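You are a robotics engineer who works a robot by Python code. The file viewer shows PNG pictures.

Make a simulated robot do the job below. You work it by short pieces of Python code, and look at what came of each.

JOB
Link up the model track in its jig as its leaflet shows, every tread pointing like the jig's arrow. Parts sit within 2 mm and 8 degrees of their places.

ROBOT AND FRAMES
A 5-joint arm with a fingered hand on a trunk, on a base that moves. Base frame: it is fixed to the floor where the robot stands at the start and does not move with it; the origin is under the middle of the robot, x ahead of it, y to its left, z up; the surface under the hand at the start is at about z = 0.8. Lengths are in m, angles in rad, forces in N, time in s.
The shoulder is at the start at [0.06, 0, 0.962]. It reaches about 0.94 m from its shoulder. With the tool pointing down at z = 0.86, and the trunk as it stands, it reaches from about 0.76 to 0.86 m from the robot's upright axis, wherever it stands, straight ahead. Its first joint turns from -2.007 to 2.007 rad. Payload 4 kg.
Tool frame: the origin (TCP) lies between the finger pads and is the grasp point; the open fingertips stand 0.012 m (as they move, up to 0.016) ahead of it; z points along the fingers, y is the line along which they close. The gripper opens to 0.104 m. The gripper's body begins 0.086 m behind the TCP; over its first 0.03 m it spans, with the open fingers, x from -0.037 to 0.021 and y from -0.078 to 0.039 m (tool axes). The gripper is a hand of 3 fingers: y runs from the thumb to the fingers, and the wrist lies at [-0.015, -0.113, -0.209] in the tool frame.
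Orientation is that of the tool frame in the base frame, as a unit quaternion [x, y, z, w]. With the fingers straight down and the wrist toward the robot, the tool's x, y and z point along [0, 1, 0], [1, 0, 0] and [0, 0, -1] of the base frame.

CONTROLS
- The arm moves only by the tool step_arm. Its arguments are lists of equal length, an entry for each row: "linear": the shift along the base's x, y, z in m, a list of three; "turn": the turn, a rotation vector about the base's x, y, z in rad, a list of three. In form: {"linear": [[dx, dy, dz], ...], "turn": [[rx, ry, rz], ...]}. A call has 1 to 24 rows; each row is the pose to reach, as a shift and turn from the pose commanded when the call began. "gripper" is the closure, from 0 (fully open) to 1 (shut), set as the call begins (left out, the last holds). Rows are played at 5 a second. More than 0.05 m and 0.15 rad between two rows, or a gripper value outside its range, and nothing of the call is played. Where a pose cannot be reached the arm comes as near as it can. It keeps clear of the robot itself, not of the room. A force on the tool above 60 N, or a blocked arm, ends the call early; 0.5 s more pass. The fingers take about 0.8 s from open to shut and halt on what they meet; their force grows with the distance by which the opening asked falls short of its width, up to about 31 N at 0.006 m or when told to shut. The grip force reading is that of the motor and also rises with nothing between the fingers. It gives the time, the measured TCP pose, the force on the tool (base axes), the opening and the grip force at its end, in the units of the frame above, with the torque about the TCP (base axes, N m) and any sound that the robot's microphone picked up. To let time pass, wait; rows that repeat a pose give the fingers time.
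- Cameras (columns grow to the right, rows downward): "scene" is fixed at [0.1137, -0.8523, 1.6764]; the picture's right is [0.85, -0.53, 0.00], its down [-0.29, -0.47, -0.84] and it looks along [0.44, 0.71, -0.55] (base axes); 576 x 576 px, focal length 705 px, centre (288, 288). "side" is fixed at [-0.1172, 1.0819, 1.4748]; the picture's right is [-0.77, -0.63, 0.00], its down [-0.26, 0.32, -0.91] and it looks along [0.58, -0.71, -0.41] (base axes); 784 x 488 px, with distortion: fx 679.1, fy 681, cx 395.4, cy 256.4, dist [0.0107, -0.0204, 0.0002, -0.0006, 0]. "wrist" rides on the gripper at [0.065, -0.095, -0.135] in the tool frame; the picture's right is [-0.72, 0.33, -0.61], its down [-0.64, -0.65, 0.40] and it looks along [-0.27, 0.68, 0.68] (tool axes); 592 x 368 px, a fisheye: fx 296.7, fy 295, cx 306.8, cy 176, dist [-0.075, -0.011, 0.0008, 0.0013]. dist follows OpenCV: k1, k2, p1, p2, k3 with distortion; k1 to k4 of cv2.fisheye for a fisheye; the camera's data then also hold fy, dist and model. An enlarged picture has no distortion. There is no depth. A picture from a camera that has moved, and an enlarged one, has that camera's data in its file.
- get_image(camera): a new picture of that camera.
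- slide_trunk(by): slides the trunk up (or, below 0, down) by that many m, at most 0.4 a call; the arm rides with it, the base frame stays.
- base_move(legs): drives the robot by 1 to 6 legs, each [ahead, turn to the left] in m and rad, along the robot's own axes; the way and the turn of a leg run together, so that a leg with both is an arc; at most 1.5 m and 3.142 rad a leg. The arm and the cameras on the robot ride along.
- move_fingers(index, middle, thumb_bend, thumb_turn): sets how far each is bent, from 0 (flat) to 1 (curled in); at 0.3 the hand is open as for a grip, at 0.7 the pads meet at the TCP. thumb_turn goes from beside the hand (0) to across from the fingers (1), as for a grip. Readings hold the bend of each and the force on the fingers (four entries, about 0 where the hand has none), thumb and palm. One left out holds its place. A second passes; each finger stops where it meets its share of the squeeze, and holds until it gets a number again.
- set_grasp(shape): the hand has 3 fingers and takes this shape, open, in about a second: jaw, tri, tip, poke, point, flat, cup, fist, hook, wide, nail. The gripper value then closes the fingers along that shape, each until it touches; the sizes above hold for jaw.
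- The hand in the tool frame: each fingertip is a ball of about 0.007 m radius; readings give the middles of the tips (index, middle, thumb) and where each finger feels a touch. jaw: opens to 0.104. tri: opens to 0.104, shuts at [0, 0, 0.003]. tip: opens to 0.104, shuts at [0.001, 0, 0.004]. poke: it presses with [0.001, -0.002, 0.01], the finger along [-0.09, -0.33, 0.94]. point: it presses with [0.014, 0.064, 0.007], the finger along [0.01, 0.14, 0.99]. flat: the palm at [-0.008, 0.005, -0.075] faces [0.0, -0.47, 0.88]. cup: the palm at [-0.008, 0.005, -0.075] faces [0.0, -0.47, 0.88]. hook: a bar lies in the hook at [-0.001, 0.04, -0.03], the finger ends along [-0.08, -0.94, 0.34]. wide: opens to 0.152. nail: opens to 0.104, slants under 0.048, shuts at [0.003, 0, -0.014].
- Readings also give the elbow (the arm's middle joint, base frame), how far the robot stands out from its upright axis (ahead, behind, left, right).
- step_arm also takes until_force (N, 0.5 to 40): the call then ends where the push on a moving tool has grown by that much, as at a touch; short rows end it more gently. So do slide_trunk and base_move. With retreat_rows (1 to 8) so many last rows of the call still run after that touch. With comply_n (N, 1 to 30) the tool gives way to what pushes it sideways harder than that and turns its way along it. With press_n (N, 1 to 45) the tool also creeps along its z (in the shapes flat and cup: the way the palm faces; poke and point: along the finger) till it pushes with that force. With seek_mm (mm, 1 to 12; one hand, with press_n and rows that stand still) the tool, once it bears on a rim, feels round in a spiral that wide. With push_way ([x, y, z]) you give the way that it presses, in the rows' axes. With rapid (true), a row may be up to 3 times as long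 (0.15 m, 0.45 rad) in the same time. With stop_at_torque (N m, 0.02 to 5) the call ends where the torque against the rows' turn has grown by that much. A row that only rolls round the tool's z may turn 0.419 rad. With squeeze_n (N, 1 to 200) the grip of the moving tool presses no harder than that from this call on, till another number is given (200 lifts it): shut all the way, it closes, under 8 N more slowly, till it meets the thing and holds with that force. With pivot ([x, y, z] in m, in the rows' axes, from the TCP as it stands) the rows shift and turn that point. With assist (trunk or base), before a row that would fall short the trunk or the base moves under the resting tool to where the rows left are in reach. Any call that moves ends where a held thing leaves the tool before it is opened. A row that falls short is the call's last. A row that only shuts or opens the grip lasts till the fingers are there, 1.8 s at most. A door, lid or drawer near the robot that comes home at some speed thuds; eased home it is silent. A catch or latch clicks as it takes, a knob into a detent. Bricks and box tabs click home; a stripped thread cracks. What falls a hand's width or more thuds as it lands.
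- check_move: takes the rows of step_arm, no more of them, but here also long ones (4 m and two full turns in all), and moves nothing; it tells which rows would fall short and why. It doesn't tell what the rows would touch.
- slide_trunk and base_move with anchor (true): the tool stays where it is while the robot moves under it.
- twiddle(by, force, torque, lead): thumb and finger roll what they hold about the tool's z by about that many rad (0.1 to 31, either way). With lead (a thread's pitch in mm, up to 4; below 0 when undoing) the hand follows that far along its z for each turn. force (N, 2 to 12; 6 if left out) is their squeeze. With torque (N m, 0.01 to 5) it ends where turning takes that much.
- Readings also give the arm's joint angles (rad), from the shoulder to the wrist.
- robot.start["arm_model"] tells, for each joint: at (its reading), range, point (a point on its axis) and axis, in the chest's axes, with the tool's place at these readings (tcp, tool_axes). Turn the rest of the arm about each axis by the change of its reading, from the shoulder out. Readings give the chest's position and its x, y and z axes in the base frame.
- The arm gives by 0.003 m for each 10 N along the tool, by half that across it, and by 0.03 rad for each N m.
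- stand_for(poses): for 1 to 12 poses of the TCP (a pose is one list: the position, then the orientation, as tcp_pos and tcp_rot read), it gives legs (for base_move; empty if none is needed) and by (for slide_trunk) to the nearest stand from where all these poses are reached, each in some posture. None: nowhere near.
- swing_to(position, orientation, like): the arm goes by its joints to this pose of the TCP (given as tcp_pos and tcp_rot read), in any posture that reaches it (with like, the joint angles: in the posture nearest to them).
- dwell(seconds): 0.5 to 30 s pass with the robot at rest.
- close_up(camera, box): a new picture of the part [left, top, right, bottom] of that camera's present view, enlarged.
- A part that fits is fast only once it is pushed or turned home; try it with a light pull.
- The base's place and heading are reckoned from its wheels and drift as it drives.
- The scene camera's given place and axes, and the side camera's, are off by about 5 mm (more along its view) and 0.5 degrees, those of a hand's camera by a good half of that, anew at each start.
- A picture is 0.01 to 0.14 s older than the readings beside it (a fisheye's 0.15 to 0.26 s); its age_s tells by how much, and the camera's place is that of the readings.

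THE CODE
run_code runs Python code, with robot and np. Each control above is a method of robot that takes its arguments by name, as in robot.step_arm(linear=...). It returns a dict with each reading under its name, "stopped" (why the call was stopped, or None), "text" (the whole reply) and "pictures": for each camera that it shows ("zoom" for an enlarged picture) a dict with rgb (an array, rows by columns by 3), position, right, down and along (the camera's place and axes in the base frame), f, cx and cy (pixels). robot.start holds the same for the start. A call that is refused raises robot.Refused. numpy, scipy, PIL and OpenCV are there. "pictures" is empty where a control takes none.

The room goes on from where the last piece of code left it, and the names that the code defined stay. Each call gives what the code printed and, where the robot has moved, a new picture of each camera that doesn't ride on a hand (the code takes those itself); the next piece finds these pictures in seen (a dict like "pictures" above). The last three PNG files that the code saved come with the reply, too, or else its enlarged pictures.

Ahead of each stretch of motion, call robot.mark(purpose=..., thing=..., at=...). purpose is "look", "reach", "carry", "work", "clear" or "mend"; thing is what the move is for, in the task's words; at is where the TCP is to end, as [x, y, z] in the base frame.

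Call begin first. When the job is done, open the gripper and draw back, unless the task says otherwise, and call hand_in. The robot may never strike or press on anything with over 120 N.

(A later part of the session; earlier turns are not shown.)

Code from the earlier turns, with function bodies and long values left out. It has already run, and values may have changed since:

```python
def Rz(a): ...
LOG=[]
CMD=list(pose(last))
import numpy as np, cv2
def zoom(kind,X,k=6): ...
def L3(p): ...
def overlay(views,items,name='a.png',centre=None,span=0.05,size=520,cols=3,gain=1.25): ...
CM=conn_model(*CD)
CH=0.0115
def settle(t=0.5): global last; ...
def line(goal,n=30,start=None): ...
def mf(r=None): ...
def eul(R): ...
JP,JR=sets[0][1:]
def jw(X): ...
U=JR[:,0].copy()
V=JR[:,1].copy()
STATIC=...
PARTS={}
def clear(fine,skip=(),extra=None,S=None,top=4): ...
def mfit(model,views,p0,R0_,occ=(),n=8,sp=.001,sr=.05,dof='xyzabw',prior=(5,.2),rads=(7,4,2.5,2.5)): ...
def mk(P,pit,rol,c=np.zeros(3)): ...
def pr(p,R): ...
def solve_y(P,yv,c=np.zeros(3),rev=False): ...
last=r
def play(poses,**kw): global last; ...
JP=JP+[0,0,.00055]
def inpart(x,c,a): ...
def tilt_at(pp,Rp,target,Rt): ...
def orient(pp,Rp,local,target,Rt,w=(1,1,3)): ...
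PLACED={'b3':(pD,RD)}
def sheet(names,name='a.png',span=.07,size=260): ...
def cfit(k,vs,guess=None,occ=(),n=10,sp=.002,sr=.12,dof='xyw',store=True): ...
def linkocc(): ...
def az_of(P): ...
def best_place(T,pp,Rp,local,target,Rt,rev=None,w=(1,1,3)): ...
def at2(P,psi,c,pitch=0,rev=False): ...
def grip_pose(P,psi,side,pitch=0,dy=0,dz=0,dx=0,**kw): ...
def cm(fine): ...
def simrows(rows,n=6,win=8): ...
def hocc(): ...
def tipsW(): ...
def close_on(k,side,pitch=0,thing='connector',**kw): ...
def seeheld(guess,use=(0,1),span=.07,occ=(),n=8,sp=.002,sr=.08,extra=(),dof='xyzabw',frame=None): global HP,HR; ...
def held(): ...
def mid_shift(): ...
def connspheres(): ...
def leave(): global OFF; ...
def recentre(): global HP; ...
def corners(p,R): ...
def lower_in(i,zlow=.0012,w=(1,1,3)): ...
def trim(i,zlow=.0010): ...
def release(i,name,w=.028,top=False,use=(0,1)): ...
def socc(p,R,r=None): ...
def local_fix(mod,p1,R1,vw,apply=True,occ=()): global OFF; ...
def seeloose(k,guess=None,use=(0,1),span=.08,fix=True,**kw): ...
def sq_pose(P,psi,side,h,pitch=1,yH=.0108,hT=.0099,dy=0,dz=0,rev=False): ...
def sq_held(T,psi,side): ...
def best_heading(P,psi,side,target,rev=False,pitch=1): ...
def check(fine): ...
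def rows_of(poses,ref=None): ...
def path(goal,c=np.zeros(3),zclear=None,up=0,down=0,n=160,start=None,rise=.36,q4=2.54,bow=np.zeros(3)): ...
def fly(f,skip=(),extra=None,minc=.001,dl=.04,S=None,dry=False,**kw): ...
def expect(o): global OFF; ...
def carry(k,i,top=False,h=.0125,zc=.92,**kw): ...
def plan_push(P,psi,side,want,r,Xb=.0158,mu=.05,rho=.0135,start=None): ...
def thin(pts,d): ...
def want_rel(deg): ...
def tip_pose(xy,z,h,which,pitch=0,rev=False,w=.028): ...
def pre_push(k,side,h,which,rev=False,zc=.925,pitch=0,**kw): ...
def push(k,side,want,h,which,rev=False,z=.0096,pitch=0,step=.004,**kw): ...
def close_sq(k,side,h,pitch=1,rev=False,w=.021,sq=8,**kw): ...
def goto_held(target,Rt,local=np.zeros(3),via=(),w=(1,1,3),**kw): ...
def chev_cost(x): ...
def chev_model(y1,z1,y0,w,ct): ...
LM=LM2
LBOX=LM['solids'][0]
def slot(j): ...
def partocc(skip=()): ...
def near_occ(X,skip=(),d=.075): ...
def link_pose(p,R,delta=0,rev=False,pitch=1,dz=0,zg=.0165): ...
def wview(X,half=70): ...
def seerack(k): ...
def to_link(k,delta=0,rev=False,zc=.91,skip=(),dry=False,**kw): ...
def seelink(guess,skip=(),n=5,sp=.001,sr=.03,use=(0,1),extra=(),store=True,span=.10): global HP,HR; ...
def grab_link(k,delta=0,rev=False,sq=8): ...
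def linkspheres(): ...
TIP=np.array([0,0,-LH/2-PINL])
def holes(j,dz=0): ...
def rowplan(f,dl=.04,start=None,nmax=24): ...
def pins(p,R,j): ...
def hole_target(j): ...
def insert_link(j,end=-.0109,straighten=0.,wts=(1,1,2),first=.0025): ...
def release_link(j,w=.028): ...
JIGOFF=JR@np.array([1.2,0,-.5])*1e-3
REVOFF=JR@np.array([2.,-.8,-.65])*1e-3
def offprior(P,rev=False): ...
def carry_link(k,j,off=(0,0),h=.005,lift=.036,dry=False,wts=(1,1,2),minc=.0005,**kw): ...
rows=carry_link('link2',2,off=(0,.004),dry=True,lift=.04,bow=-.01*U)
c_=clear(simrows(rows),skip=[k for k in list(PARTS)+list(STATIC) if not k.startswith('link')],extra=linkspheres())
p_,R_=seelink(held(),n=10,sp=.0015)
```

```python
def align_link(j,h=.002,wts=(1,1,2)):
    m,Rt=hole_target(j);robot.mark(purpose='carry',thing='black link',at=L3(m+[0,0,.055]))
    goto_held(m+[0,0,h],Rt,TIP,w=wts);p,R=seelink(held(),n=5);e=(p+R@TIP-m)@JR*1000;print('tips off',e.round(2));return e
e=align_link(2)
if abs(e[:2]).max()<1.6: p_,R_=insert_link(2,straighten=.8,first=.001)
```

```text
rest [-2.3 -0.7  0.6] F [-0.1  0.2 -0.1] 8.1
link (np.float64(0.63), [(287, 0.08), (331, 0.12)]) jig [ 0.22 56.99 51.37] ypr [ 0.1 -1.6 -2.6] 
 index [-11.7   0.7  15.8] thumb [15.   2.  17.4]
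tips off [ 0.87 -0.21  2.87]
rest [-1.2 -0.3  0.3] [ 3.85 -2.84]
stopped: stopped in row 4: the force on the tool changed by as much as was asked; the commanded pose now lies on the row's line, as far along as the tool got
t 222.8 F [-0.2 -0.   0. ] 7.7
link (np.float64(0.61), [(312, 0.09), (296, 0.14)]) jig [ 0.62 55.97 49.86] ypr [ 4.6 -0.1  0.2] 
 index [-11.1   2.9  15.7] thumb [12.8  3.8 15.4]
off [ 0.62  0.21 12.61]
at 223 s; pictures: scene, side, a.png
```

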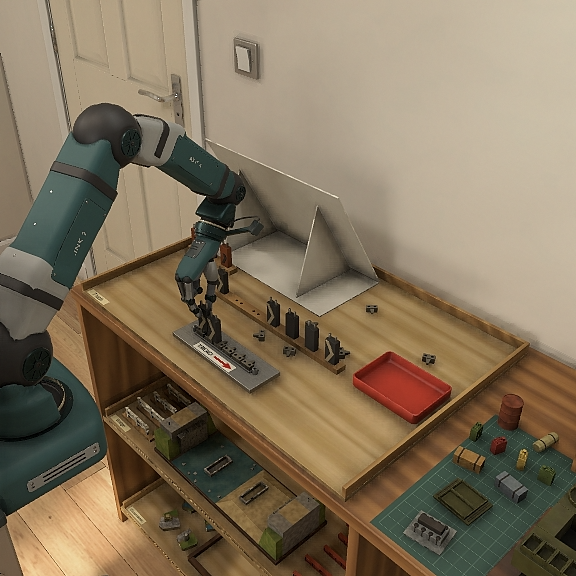

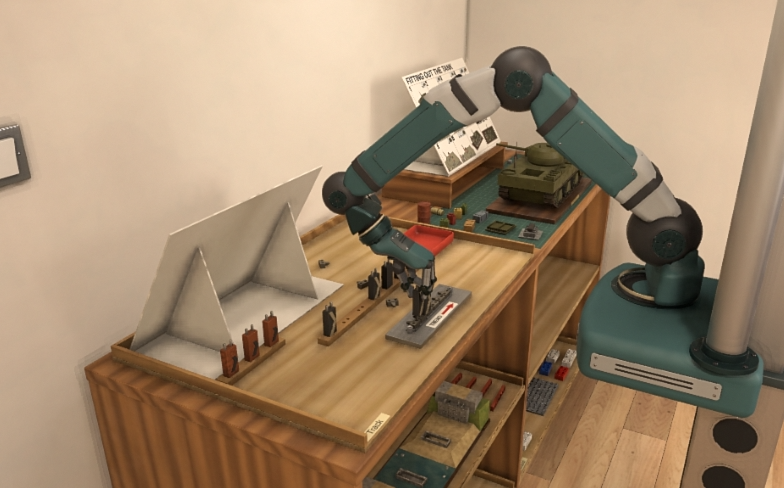

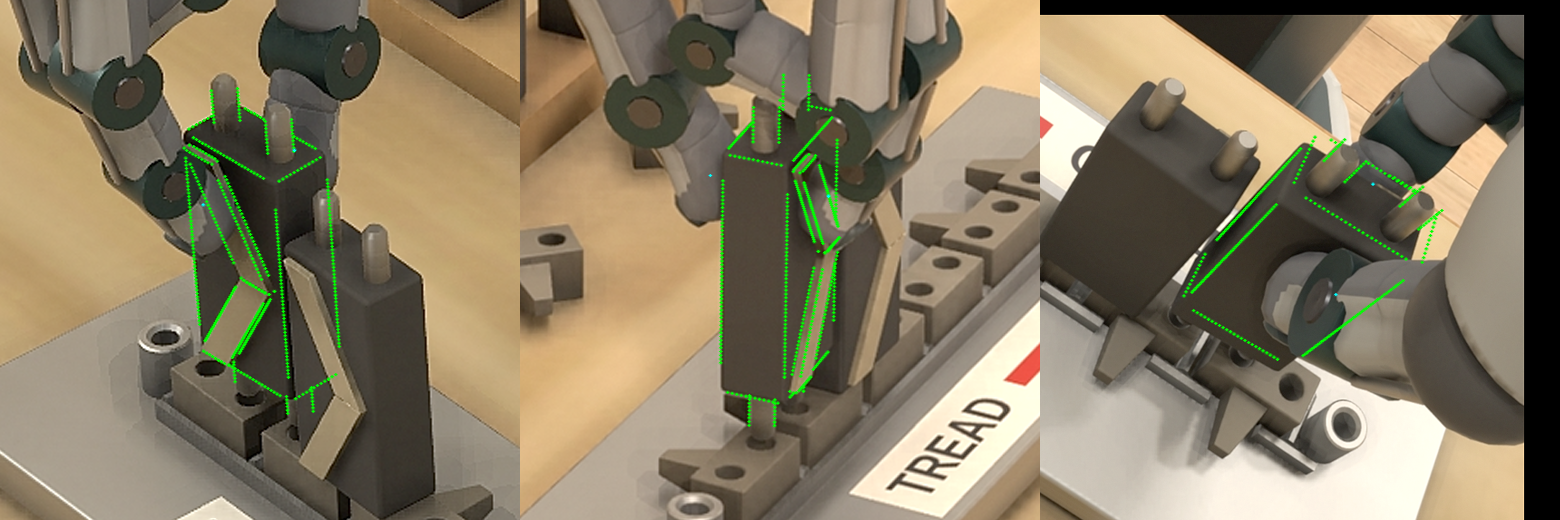

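```python
print(LOG[-1]['text'][:700]);print(last['fingertips'])
m,Rt=hole_target(2);vs=[zoom('scene',m),zoom('side',m)];lo=[dict(p=p_,R=R_,s=LBOX)]
for nm,key in (('J','b1'),('L','b2')):
    p,R=PLACED[key];p1,R1,info=mfit(CM,vs,p,R,occ=lo+near_occ(p,[nm]),n=4,sp=.0003,sr=.01,dof='xyw',rads=(4,2.5,2.5));print(nm,info,((p1-JP)@JR*1000).round(2),eul(JR.T@R1),'was',((p-JP)@JR*1000).round(2))
overlay(vs,[(LM,p_,R_),(CM,*PLACED['b1']),(CM,*PLACED['b2'])],centre=m,span=.04,size=760,cols=2)
```

```text
clock: 222.3
tcp_pos: [0.5694, 0.1791, 0.8884]
tcp_rot: [0.785, -0.612, 0.065, 0.074]
ft_force: [-0.6, -0.5, -0.3]
moment: [-0.03, -0.02, 0.0]
grip_width: 0.0148
grasp_force: 7.9
shape: tip
bend: [0.67, 1.0, 0.64, 1.0]
finger forces: [5.6, 0.0, 0.0, 0.1, 5.6, 0.0]
fingertips: [[0.0006, 0.0113, 0.0026], [-0.0076, -0.0021, -0.0574], [0.001, -0.0125, 0.0016]]
touch: [[0.0005, 0.0075, 0.0033], -, [0.0005, -0.0081, 0.0018]]
joint angles: [-0.281, 0.702, 0.0, 1.587, 0.0, 1.56, -2.84]
elbow: [0.4151, 0.1241, 1.2905]
joints allow a turn about the tool's z of: [0.0, 0.0]
trunk travel left (down, up): [-0.568, 0.422]
robot x, y, heading: [0.1365, -0.0019, 0.203]
stands out: [0.641, 0.286, 0.326, 0.326
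[[0.0006, 0.0113, 0.0026], [-0.0076, -0.0021, -0.0574], [-0.0008, -0.0126, 0.0016]]
J (np.float64(0.59), [(170, 0.11), (253, 0.1)]) [ 0.3  69.85  5.8 ] [-0.5 -0.   0.1] was [ 0.21 69.68  5.8 ]
L (np.float64(0.43), [(97, 0.41), (113, 0.13)]) [ 0.79 41.32  5.78] [-0.7 -0.2 -0.3] was [ 0.59 41.29  5.78]
at 223 s; pictures: a.png
```

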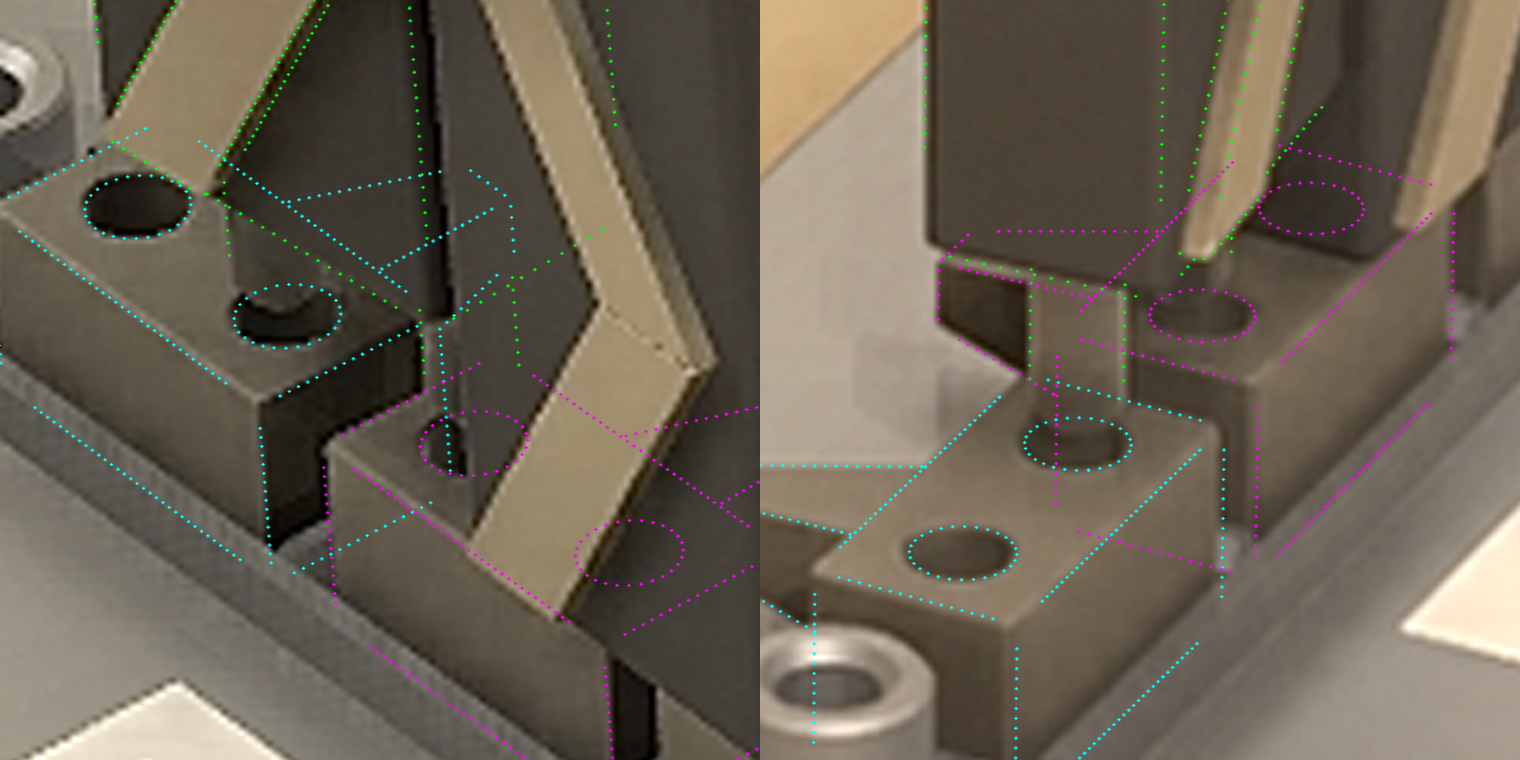

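```python
PLACED['b1']=(jw([.0003,.06985,CH/2]),JR@Rz(np.radians(-.5)));PLACED['b2']=(jw([.00075,.04132,CH/2]),JR@Rz(np.radians(-.6)))
def drop_link(j,end=-.0109,straighten=0.,gain=1.,F=4):
    m,Rt=hole_target(j);p,R=held();tip=p+R@TIP;d=(m-tip)*[gain,gain,1];h=-d[2];lean=np.r_[R[:2,2],0]*.0535
    zs=[z for z in (min(h-.0004,.001),-.001,-.003,-.0055,-.008,end) if z<h];rows=[(CMD[0]+d+[0,0,z]-lean*straighten*np.clip((-z-.003)/.007,0,1),CMD[1]) for z in zs]
    robot.mark(purpose='carry',thing='black link',at=L3(rows[-1][0]))
    r=play(rows,until_force=F);settle();print('t',last['clock'],'F',mf().round(1),last['grasp_force'],last['fingertips'][0],last['fingertips'][2])
    p,R=seelink((slot(j),JR) if r['stopped'] is None else held(),n=6);print('off',((p-slot(j))@JR*1000).round(2),'tips',((p+R@TIP-m)@JR*1000).round(2));return p,R
p_,R_=drop_link(2)
```

```text
t 224.9 F [ 0.1 -0.   0.7] 8.0 [0.0006, 0.0113, 0.0026] [-0.0008, -0.0126, 0.0016]
link (np.float64(0.6), [(287, 0.09), (282, 0.17)]) jig [ 0.1  55.83 37.65] ypr [ 4.6 -0.6  0.1] 
 index [-10.6   2.5  15.8] thumb [13.3  3.3 15.4]
off [0.1  0.07 0.4 ] tips [ -0.07   0.32 -10.9 ]
at 225 s; pictures: scene, side, a.png
```

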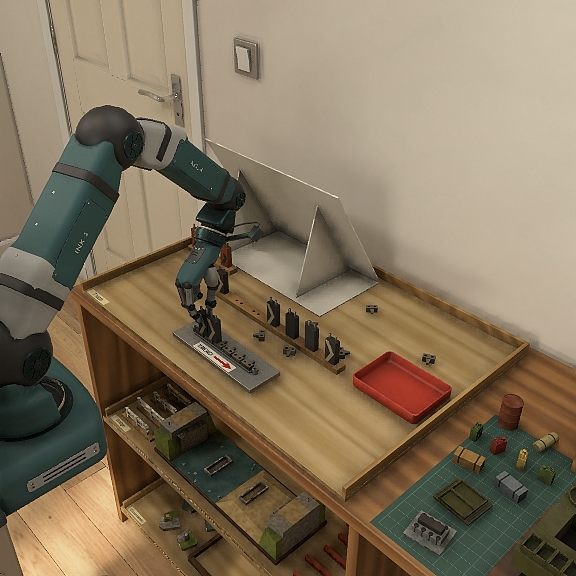

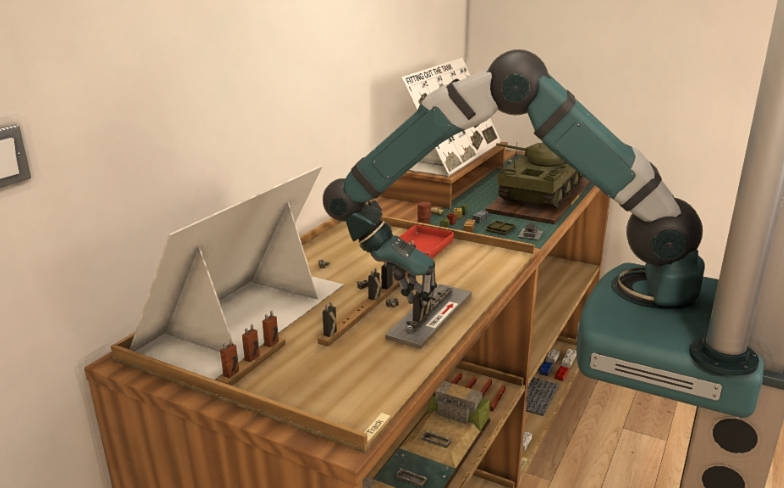

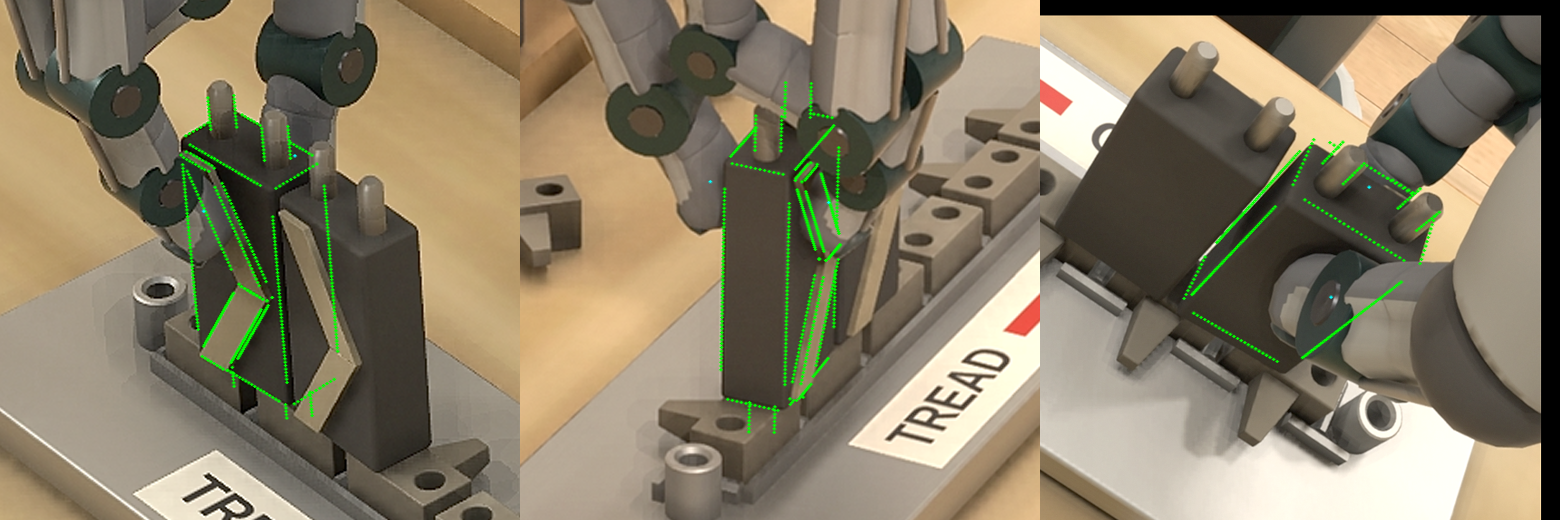

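```python
def untwist(deg):
    c=np.array([0,0,.003]);X=CMD[0]+CMD[1]@c;y=Rz(np.radians(deg))@CMD[1][:,1];rev=abs(pr(*CMD)[1])>1.5;x=solve_y(X,y,c,rev);x=(x[0],np.clip(x[1],-2.975,2.975));G=mk(X,*x,c)
    robot.mark(purpose='work',thing='black link',at=L3(G[0]));play([G]);print(mf().round(1))
untwist(-3.5);release_link(2)
```

```text
[ 0.4 -0.1 -0.2]
F [ 0.   0.1 -0.1]
link (np.float64(0.66), [(371, 0.07), (325, 0.13)]) jig [ 0.09 55.2  37.49] ypr [ 1.9 -0.2  0.3] 
 index [-20.7   4.3  14.7] thumb [22.3  3.  14.3]
off [ 0.09 -0.56  0.24]
at 227 s; pictures: scene, side, a.png
```

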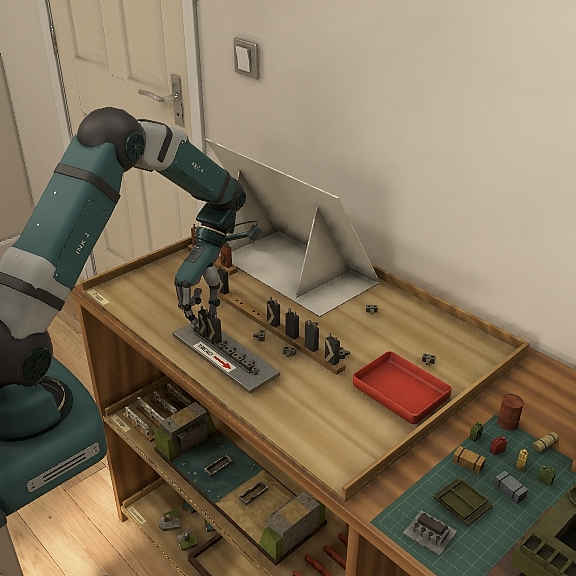

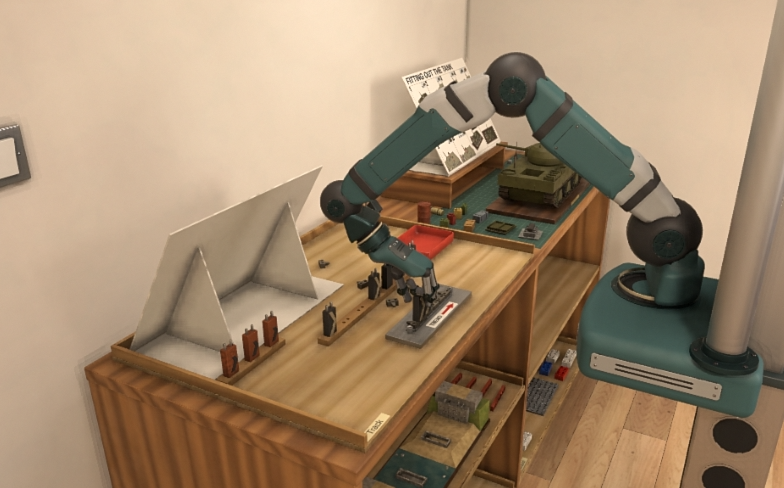

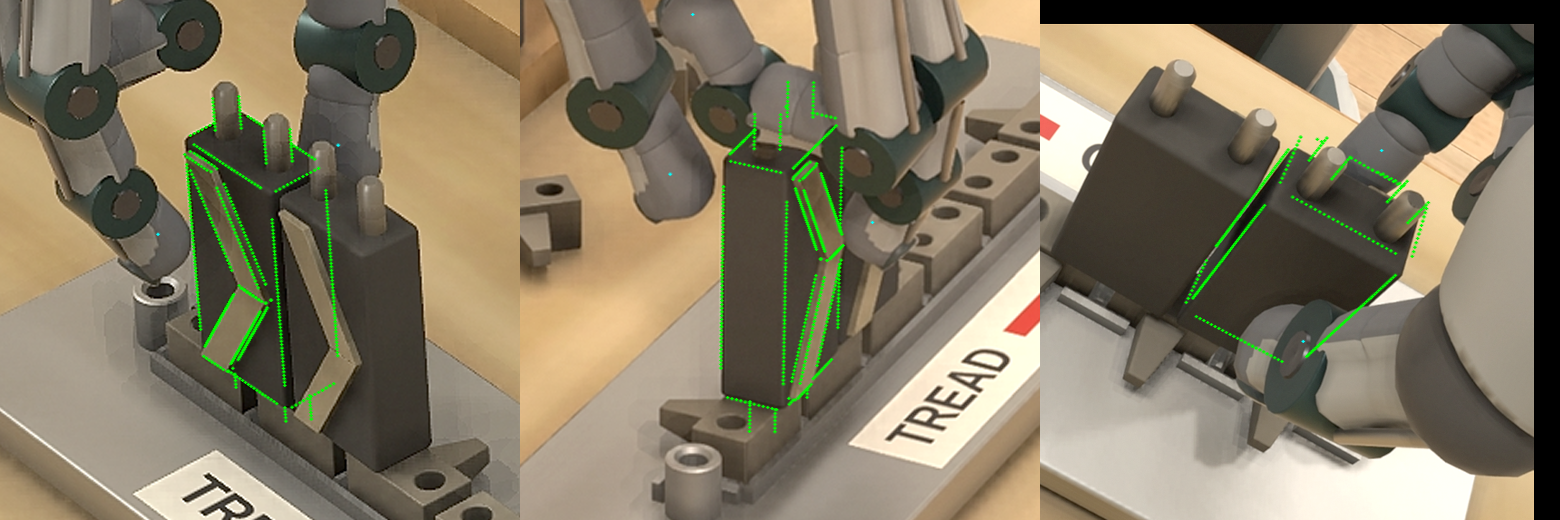

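```python
to_link('link1',zc=.925,bow=-.01*U,dry=True)
```

```text
reach 0.545 q4max 2.026 q2min 0.38 roll -2.76 0.39 jump 0.17
clearance mm [('link1', np.float64(5.3), 140), ('s2', np.float64(6.1), 0), ('link1pins', np.float64(6.9), 146), ('s2pins', np.float64(8.2), 0), ('s3', np.float64(15.9), 2)]
23 rows rapid every row is in reach
at 227 s; pictures: scene, side
```

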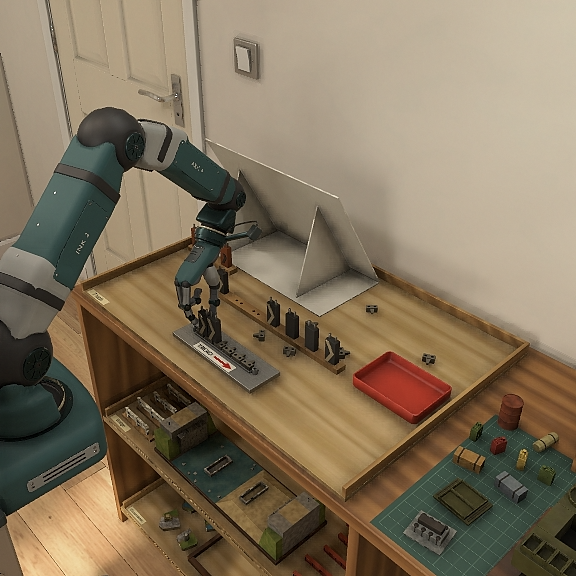

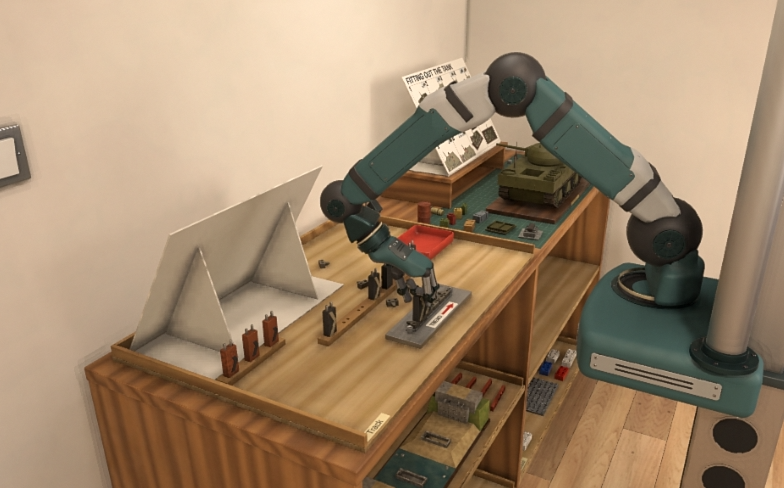

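```python
to_link('link1',zc=.925,bow=-.01*U)
_,p,R=PARTS['link1'];T=link_pose(p,R);d=(T[0]-CMD[0])@JR*1000;print('to go',d.round(1))
if abs(d[:2]).max()<3.5: grab_link('link1')
```

```text
reach 0.545 q4max 2.026 q2min 0.38 roll -2.76 0.39 jump 0.17
clearance mm [('link1', np.float64(5.3), 140), ('s2', np.float64(6.1), 0), ('link1pins', np.float64(6.9), 146), ('s2pins', np.float64(8.2), 0), ('s3', np.float64(15.9), 2)]
23 rows rapid every row is in reach
t 232.8 F [-0.3 -0.   0.2] err [-1.5  1.2 -4. ]
link1 (np.float64(0.63), [(449, 0.08), (435, 0.09)]) moved [-0.03 -0.02  0.07] [-0.   0.1 -0.1]
 wrist (np.float64(0.71), [(224, 0.06)]) lateral [-2.62  0.81 -1.7 ] depth -1.22
 tip 2 off [-2.81  0.91 -2.46] ([19, 19], 0.05)
 tip 0 off [0.93 0.98 0.59] ([17, 12], 0.15)
 hand off [-2.12  0.83 -1.48]
 index [17.8  3.5 17.5] thumb [-25.2   2.8  18. ]
to go [ 2.1 -0.8 -1.4]
t 235.5 F [ 0.  -0.4 -0.5] grip 8.1 0.0119 [0.0001, 0.0119, 0.004] [0.0001, -0.012, 0.0033] [[-0.0003, 0.0089, 0.0037], None, [-0.0002, -0.0071, 0.003]]
link (np.float64(0.65), [(348, 0.08), (365, 0.1)]) jig [130.7  164.82  26.05] ypr [0.1 1.2 0.5] 
 index [ 9.4  2.8 15.7] thumb [-14.5   2.6  15.5]
 moved [1.02 0.37 0.42]
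at 235 s; pictures: scene, side, a.png
```

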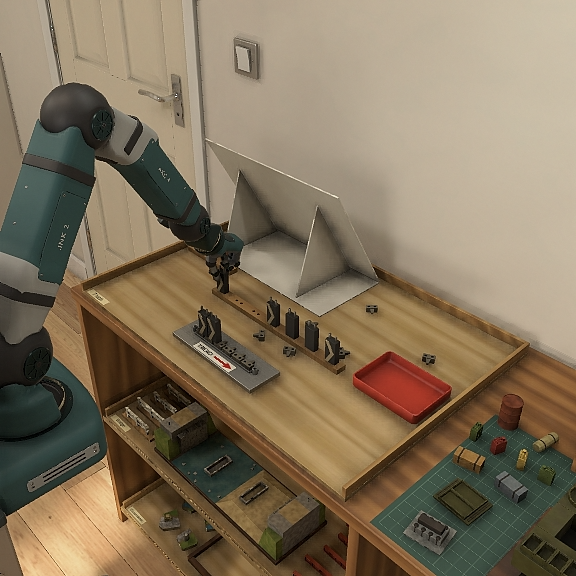

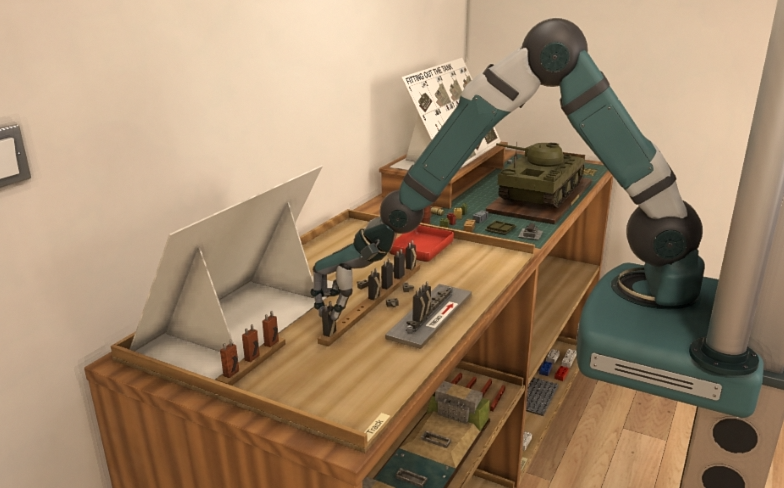

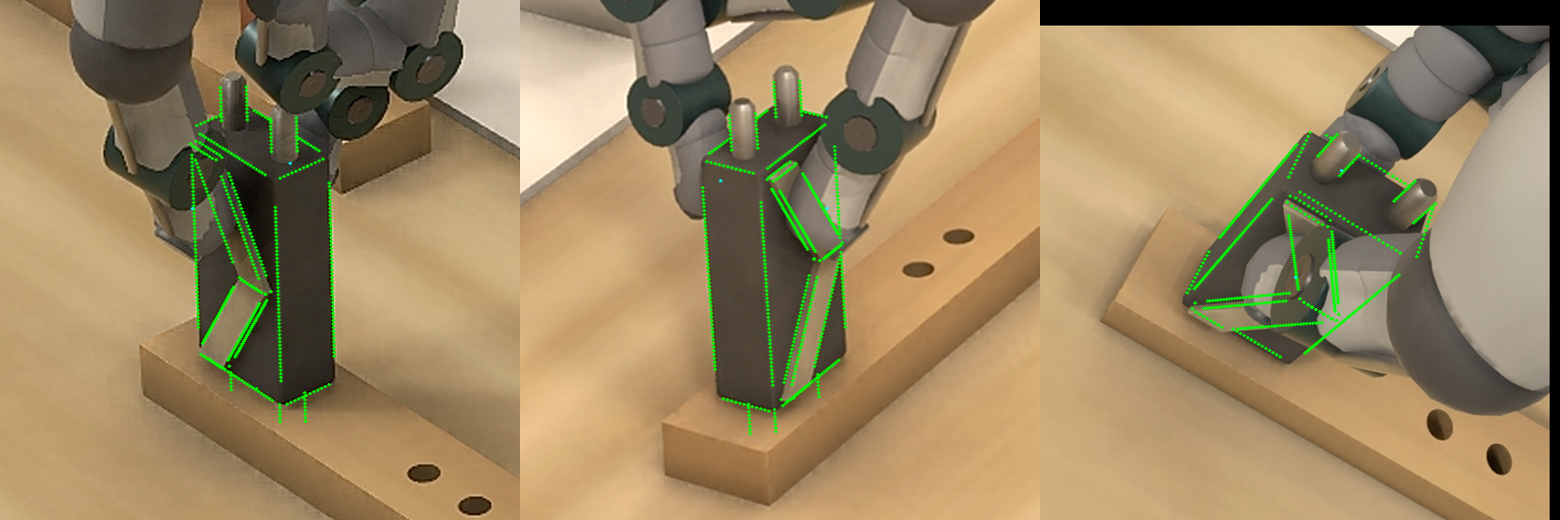

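```python
carry_link('link1',1,off=(0,.002),h=.0055)
p_,R_=seelink(held(),n=8,sp=.0015);_=pins(p_,R_,1)
e=align_link(1,h=.0018)
```

```text
rest error [-2.4 -0.5 -0.4] [2.42 0.31]
reach 0.433 q4max 2.525 q2min 0.1 roll 0.31 0.39 jump 0.0
clearance mm [('s2', np.float64(4.8), 40), ('postL', np.float64(5.3), 40), ('J', np.float64(5.8), 40), ('rack', np.float64(6.7), 0), ('s2pins', np.float64(8.2), 40), ('Jhorn', np.float64(11.2), 40)]
8 False every row is in reach
t 238.0 F [-0.2  0.1 -0.2] 7.7 [0.0001, 0.0119, 0.004] [0.0001, -0.012, 0.0033]
link (np.float64(0.61), [(325, 0.08), (386, 0.18)]) jig [-0.79 87.97 53.38] ypr [-0.6 -0.4 -2. ] 
 index [ 9.8  2.1 16.4] thumb [-14.1   1.9  16. ]
pin tips off (left, right) [[-0.46, 3.06, 4.59], [-0.61, 3.07, 5.1]]
rest [-3.2 -0.6 -0.6] F [-0.2  0.4 -0.6] 8.9
link (np.float64(0.57), [(311, 0.1), (389, 0.18)]) jig [-0.36 86.17 50.11] ypr [ 0.7 -0.8 -3.2] 
 index [10.   1.8 16.5] thumb [-14.    1.5  16.3]
tips off [0.03 0.41 1.61]
at 239 s; pictures: scene, side, a.png
```

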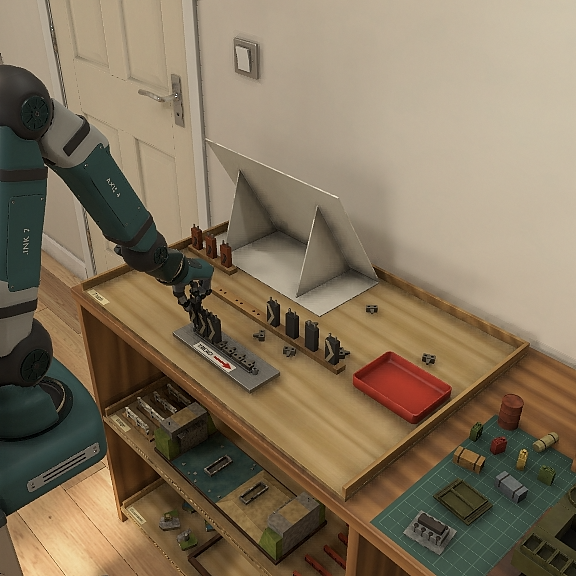

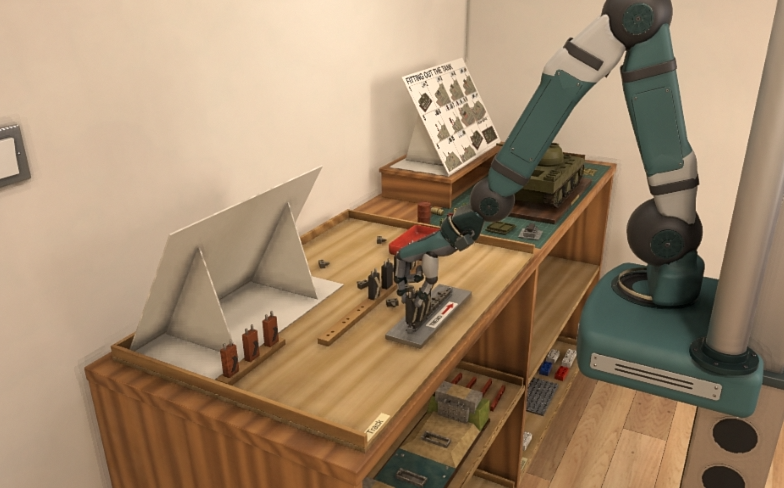

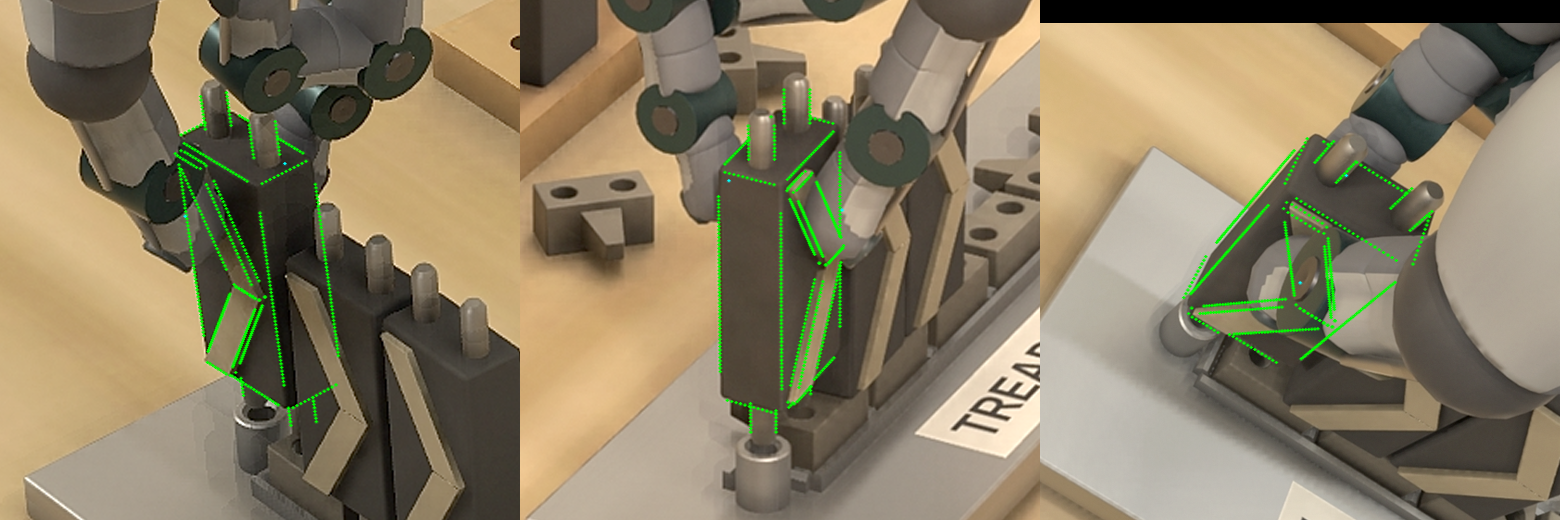

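```python
p_,R_=drop_link(1,straighten=.8)
if (p_-slot(1))[2]<.0015 and abs(eul(JR.T@R_)[0])<3: release_link(1)
```

```text
t 241.0 F [-0.4  0.3  0.7] 8.1 [0.0001, 0.0119, 0.004] [0.0001, -0.012, 0.0033]
link (np.float64(0.6), [(281, 0.07), (376, 0.17)]) jig [-0.54 84.12 37.85] ypr [ 0.8 -1.1 -1.5] 
 index [10.8  1.5 16.1] thumb [-13.1   1.3  16. ]
off [-0.54  0.48  0.6 ] tips [  0.04  -0.59 -10.68]
F [ 0.  -0.2  0. ]
link (np.float64(0.62), [(395, 0.07), (448, 0.11)]) jig [ 0.04 83.35 37.52] ypr [ 0.4  0.1 -0.1] 
 index [19.7  2.4 17.3] thumb [-24.9   2.2  15.5]
off [ 0.04 -0.29  0.27]
at 243 s; pictures: scene, side, a.png
```

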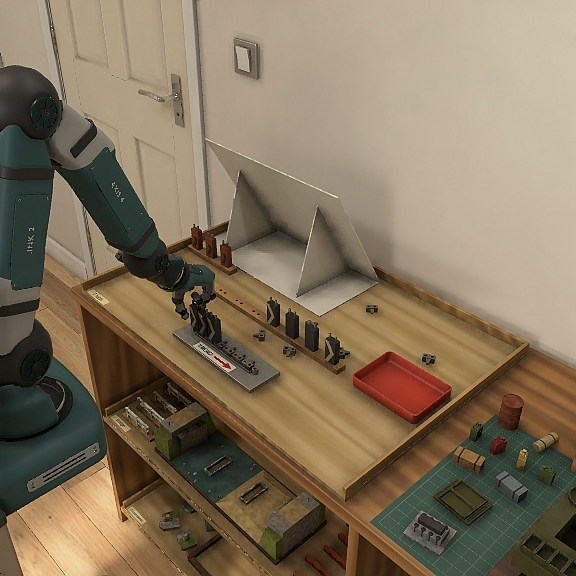

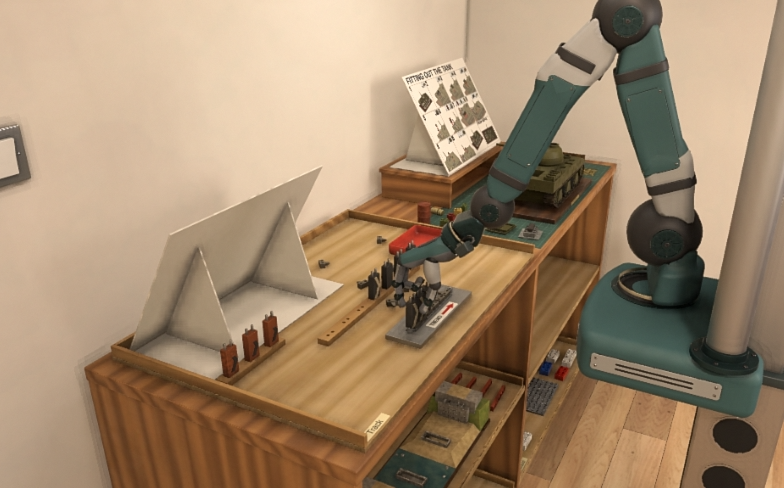

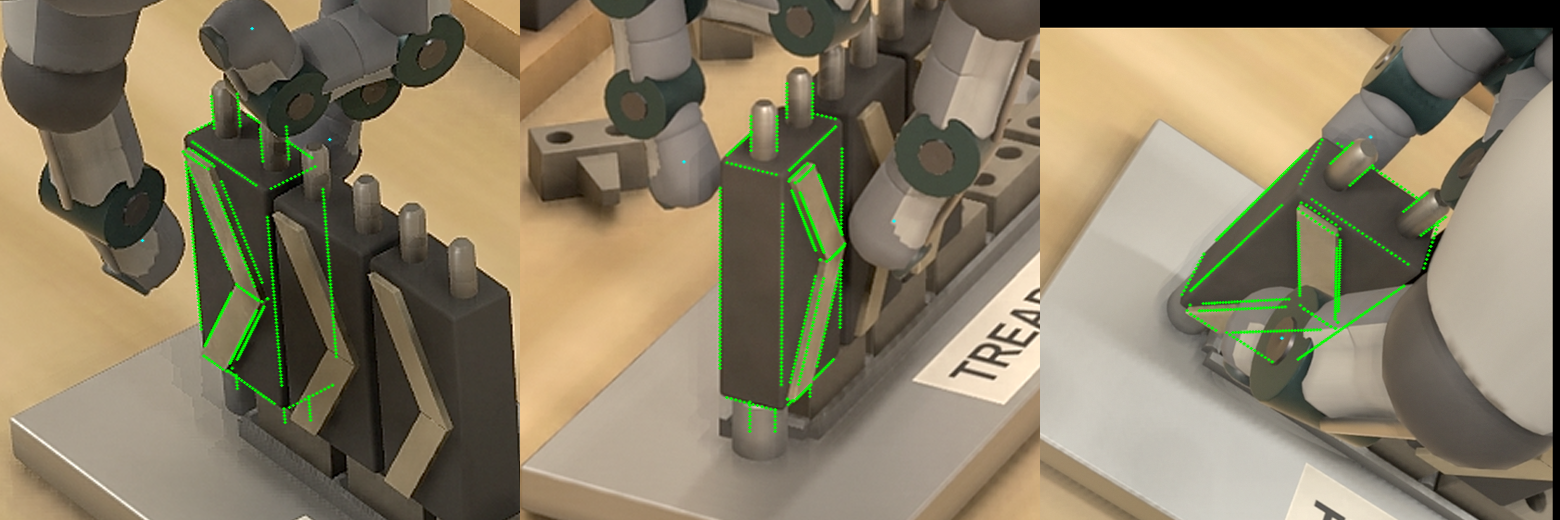

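```python
to_link('link5',delta=-7.5,zc=.92)
_,p,R=PARTS['link5'];T=link_pose(p,R,-7.5);d=(T[0]-CMD[0])@JR*1000;print('to go',d.round(1))
if abs(d[:2]).max()<3.5: grab_link('link5',-7.5)
```

```text
reach 0.415 q4max 2.528 q2min 0.06 roll 0.07 0.27 jump 0.01
clearance mm [('s2pins', np.float64(4.6), 0), ('s1pins', np.float64(4.8), 0), ('s1', np.float64(4.9), 6), ('link5', np.float64(6.9), 50), ('link5pins', np.float64(9.1), 56)]
8 rows  every row is in reach
t 245.2 F [ 0.1  0.  -0.1] err [ 1.9  1.2 -2. ]
link5 (np.float64(0.66), [(269, 0.06), (266, 0.12)]) moved [-0.02 -0.07  0.  ] [180.   -0.1   0. ]
 wrist (np.float64(0.65), [(205, 0.06)]) lateral [-0.05  0.34 -0.18] depth -1.45
 tip 2 off [-0.18  0.45 -0.51] ([21, 25], 0.09)
 tip 0 off [ 0.33  0.7  -1.82] ([27, 25], 0.13)
 hand off [ 0.16  0.27 -0.75]
 index [-22.1   3.5  18.5] thumb [22.1 -2.7 18.3]
to go [-0.2 -0.4 -2.3]
t 247.7 F [0.2 0.4 0.2] grip 7.8 0.0111 [0.0008, 0.0123, 0.0038] [0.0005, -0.0138, 0.0035] [[0.001, 0.0069, 0.0043], None, [0.0006, -0.0078, 0.0023]]
link (np.float64(0.7), [(231, 0.04), (228, 0.11)]) jig [128.76 -54.15  25.9 ] ypr [179.    0.8  -0.3] 
 index [-14.    1.8  15.6] thumb [11.9 -0.9 15.8]
 moved [-0.97  0.55  0.31]
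at 248 s; pictures: scene, side, a.png
```

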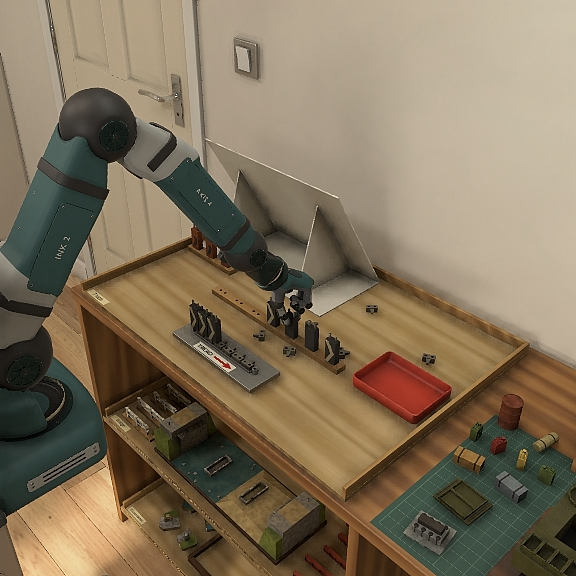

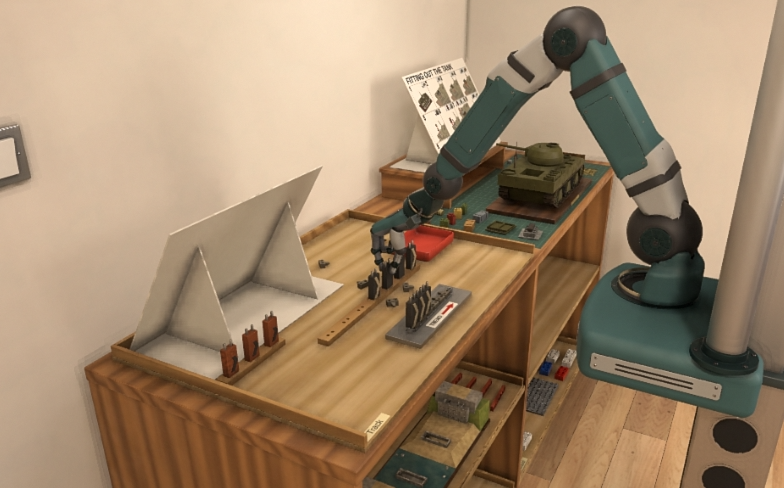

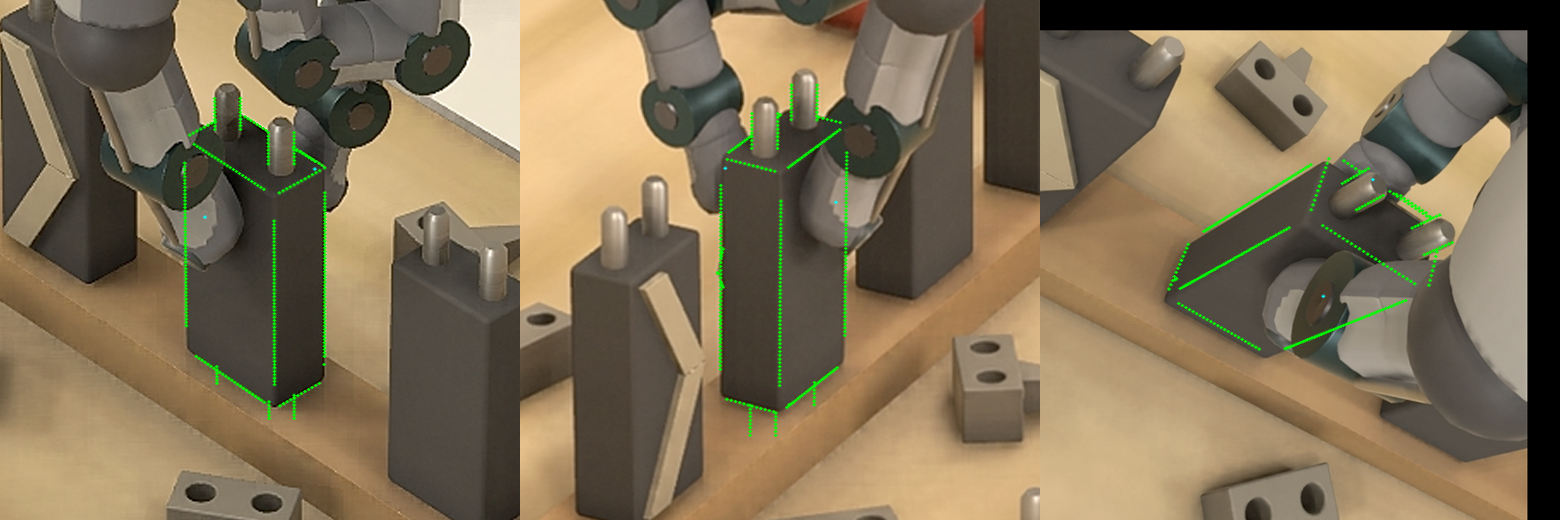

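```python
kw=dict(off=(0,0),lift=.042,bow=-.015*U,h=.006,wts=(1,1,3))
rows=carry_link('link5',5,dry=True,**kw)
c_=clear(simrows(rows)[10:],skip=[k for k in list(PARTS)+list(STATIC) if not (k.startswith('link') or k in('s1','s2','s3'))],extra=linkspheres(),top=5)
if c_>.011:
    carry_link('link5',5,**kw);p_,R_=seelink(held(),n=10,sp=.0015,sr=.05);_=pins(p_,R_,5)
```

```text
rest error [-6.1 -0.8  0.6] [ 3.78 -2.91]
reach 0.514 q4max 2.093 q2min 0.37 roll -2.91 0.06 jump 0.13
clearance mm [('s3pins', np.float64(-2.6), 86), ('s3', np.float64(4.0), 82), ('A', np.float64(5.2), 130), ('rack', np.float64(5.3), 0), ('s2pins', np.float64(6.6), 88), ('G', np.float64(6.8), 130)]
23 True every row is in reach
clearance mm [('s3pins', np.float64(-2.6), 92), ('s3', np.float64(4.0), 88), ('s2pins', np.float64(6.6), 94), ('s2', np.float64(15.2), 92), ('link4pins', np.float64(17.1), 36)]
at 248 s; pictures: scene, side
```

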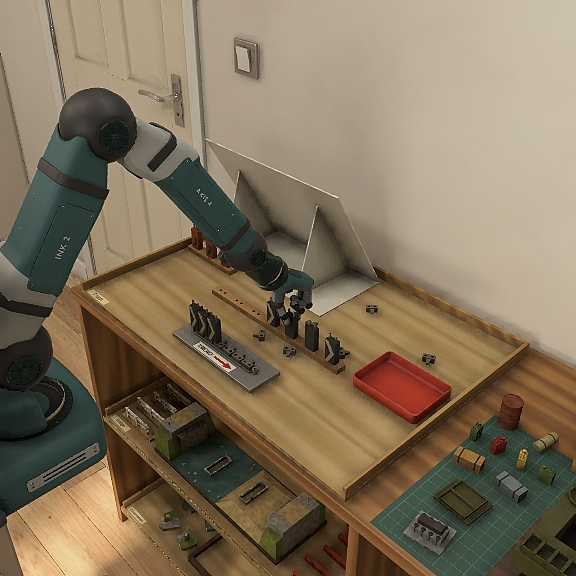

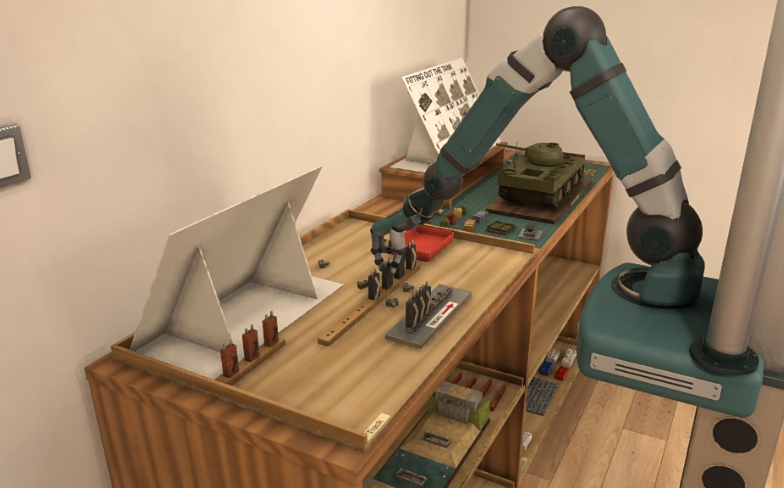

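```python
for bow,lift in ((-.008*U-.03*V,.045),(-.008*U-.04*V,.05)):
    kw=dict(off=(0,0),lift=lift,bow=bow,h=.006,wts=(1,1,3))
    rows=carry_link('link5',5,dry=True,**kw)
    c_=clear(simrows(rows)[10:],skip=[k for k in list(PARTS)+list(STATIC) if not (k.startswith('link') or k in('s1','s2','s3'))],extra=linkspheres(),top=5)
    if c_>.012:
        carry_link('link5',5,**kw);p_,R_=seelink(held(),n=10,sp=.0015,sr=.05);_=pins(p_,R_,5);break
```

```text
rest error [-6.1 -0.8  0.6] [ 3.78 -2.91]
reach 0.515 q4max 2.093 q2min 0.37 roll -2.91 0.06 jump 0.13
clearance mm [('A', np.float64(5.2), 130), ('rack', np.float64(5.5), 0), ('G', np.float64(6.8), 130), ('Ahorn', np.float64(10.1), 130), ('s3pins', np.float64(11.1), 90), ('Ghorn', np.float64(11.4), 130)]
23 True every row is in reach
clearance mm [('s3pins', np.float64(11.1), 96), ('s3', np.float64(20.3), 92), ('link6', np.float64(22.8), 22), ('link4pins', np.float64(24.6), 44), ('link6pins', np.float64(27.0), 22)]
rest error [-6.1 -0.8  0.6] [ 3.78 -2.91]
reach 0.515 q4max 2.093 q2min 0.36 roll -2.91 0.06 jump 0.13
clearance mm [('A', np.float64(5.2), 130), ('rack', np.float64(5.9), 0), ('G', np.float64(6.8), 130), ('Ahorn', np.float64(10.1), 130), ('Ghorn', np.float64(11.4), 130), ('plate', np.float64(17.3), 130)]
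23 True every row is in reach
clearance mm [('s3pins', np.float64(18.2), 94), ('link6', np.float64(18.4), 28), ('link6pins', np.float64(22.8), 26), ('s3', np.float64(24.2), 136), ('link4', np.float64(29.7), 0)]
rest error [-6.1 -0.8  0.6] [ 3.78 -2.91]
reach 0.515 q4max 2.093 q2min 0.36 roll -2.91 0.06 jump 0.13
clearance mm [('A', np.float64(5.2), 130), ('rack', np.float64(5.9), 0), ('G', np.float64(6.8), 130), ('Ahorn', np.float64(10.1), 130), ('Ghorn', np.float64(11.4), 130), ('plate', np.float64(17.3), 130)]
23 True every row is in reach
t 253.3 F [-0.1  0.3 -0.4] 8.2 [0.0008, 0.0123, 0.0038] [0.0021, -0.0138, 0.0025]
link (np.float64(0.59), [(341, 0.06), (363, 0.18)]) jig [ -0.97 -23.06  53.64] ypr [-3.1 -3.5 -6.8] 
 index [-13.   -0.3  16.8] thumb [13.1 -2.7 16.9]
pin tips off (left, right) [[1.46, 0.26, 4.53], [0.54, 0.39, 6.31]]
at 253 s; pictures: scene, side, a.png
```

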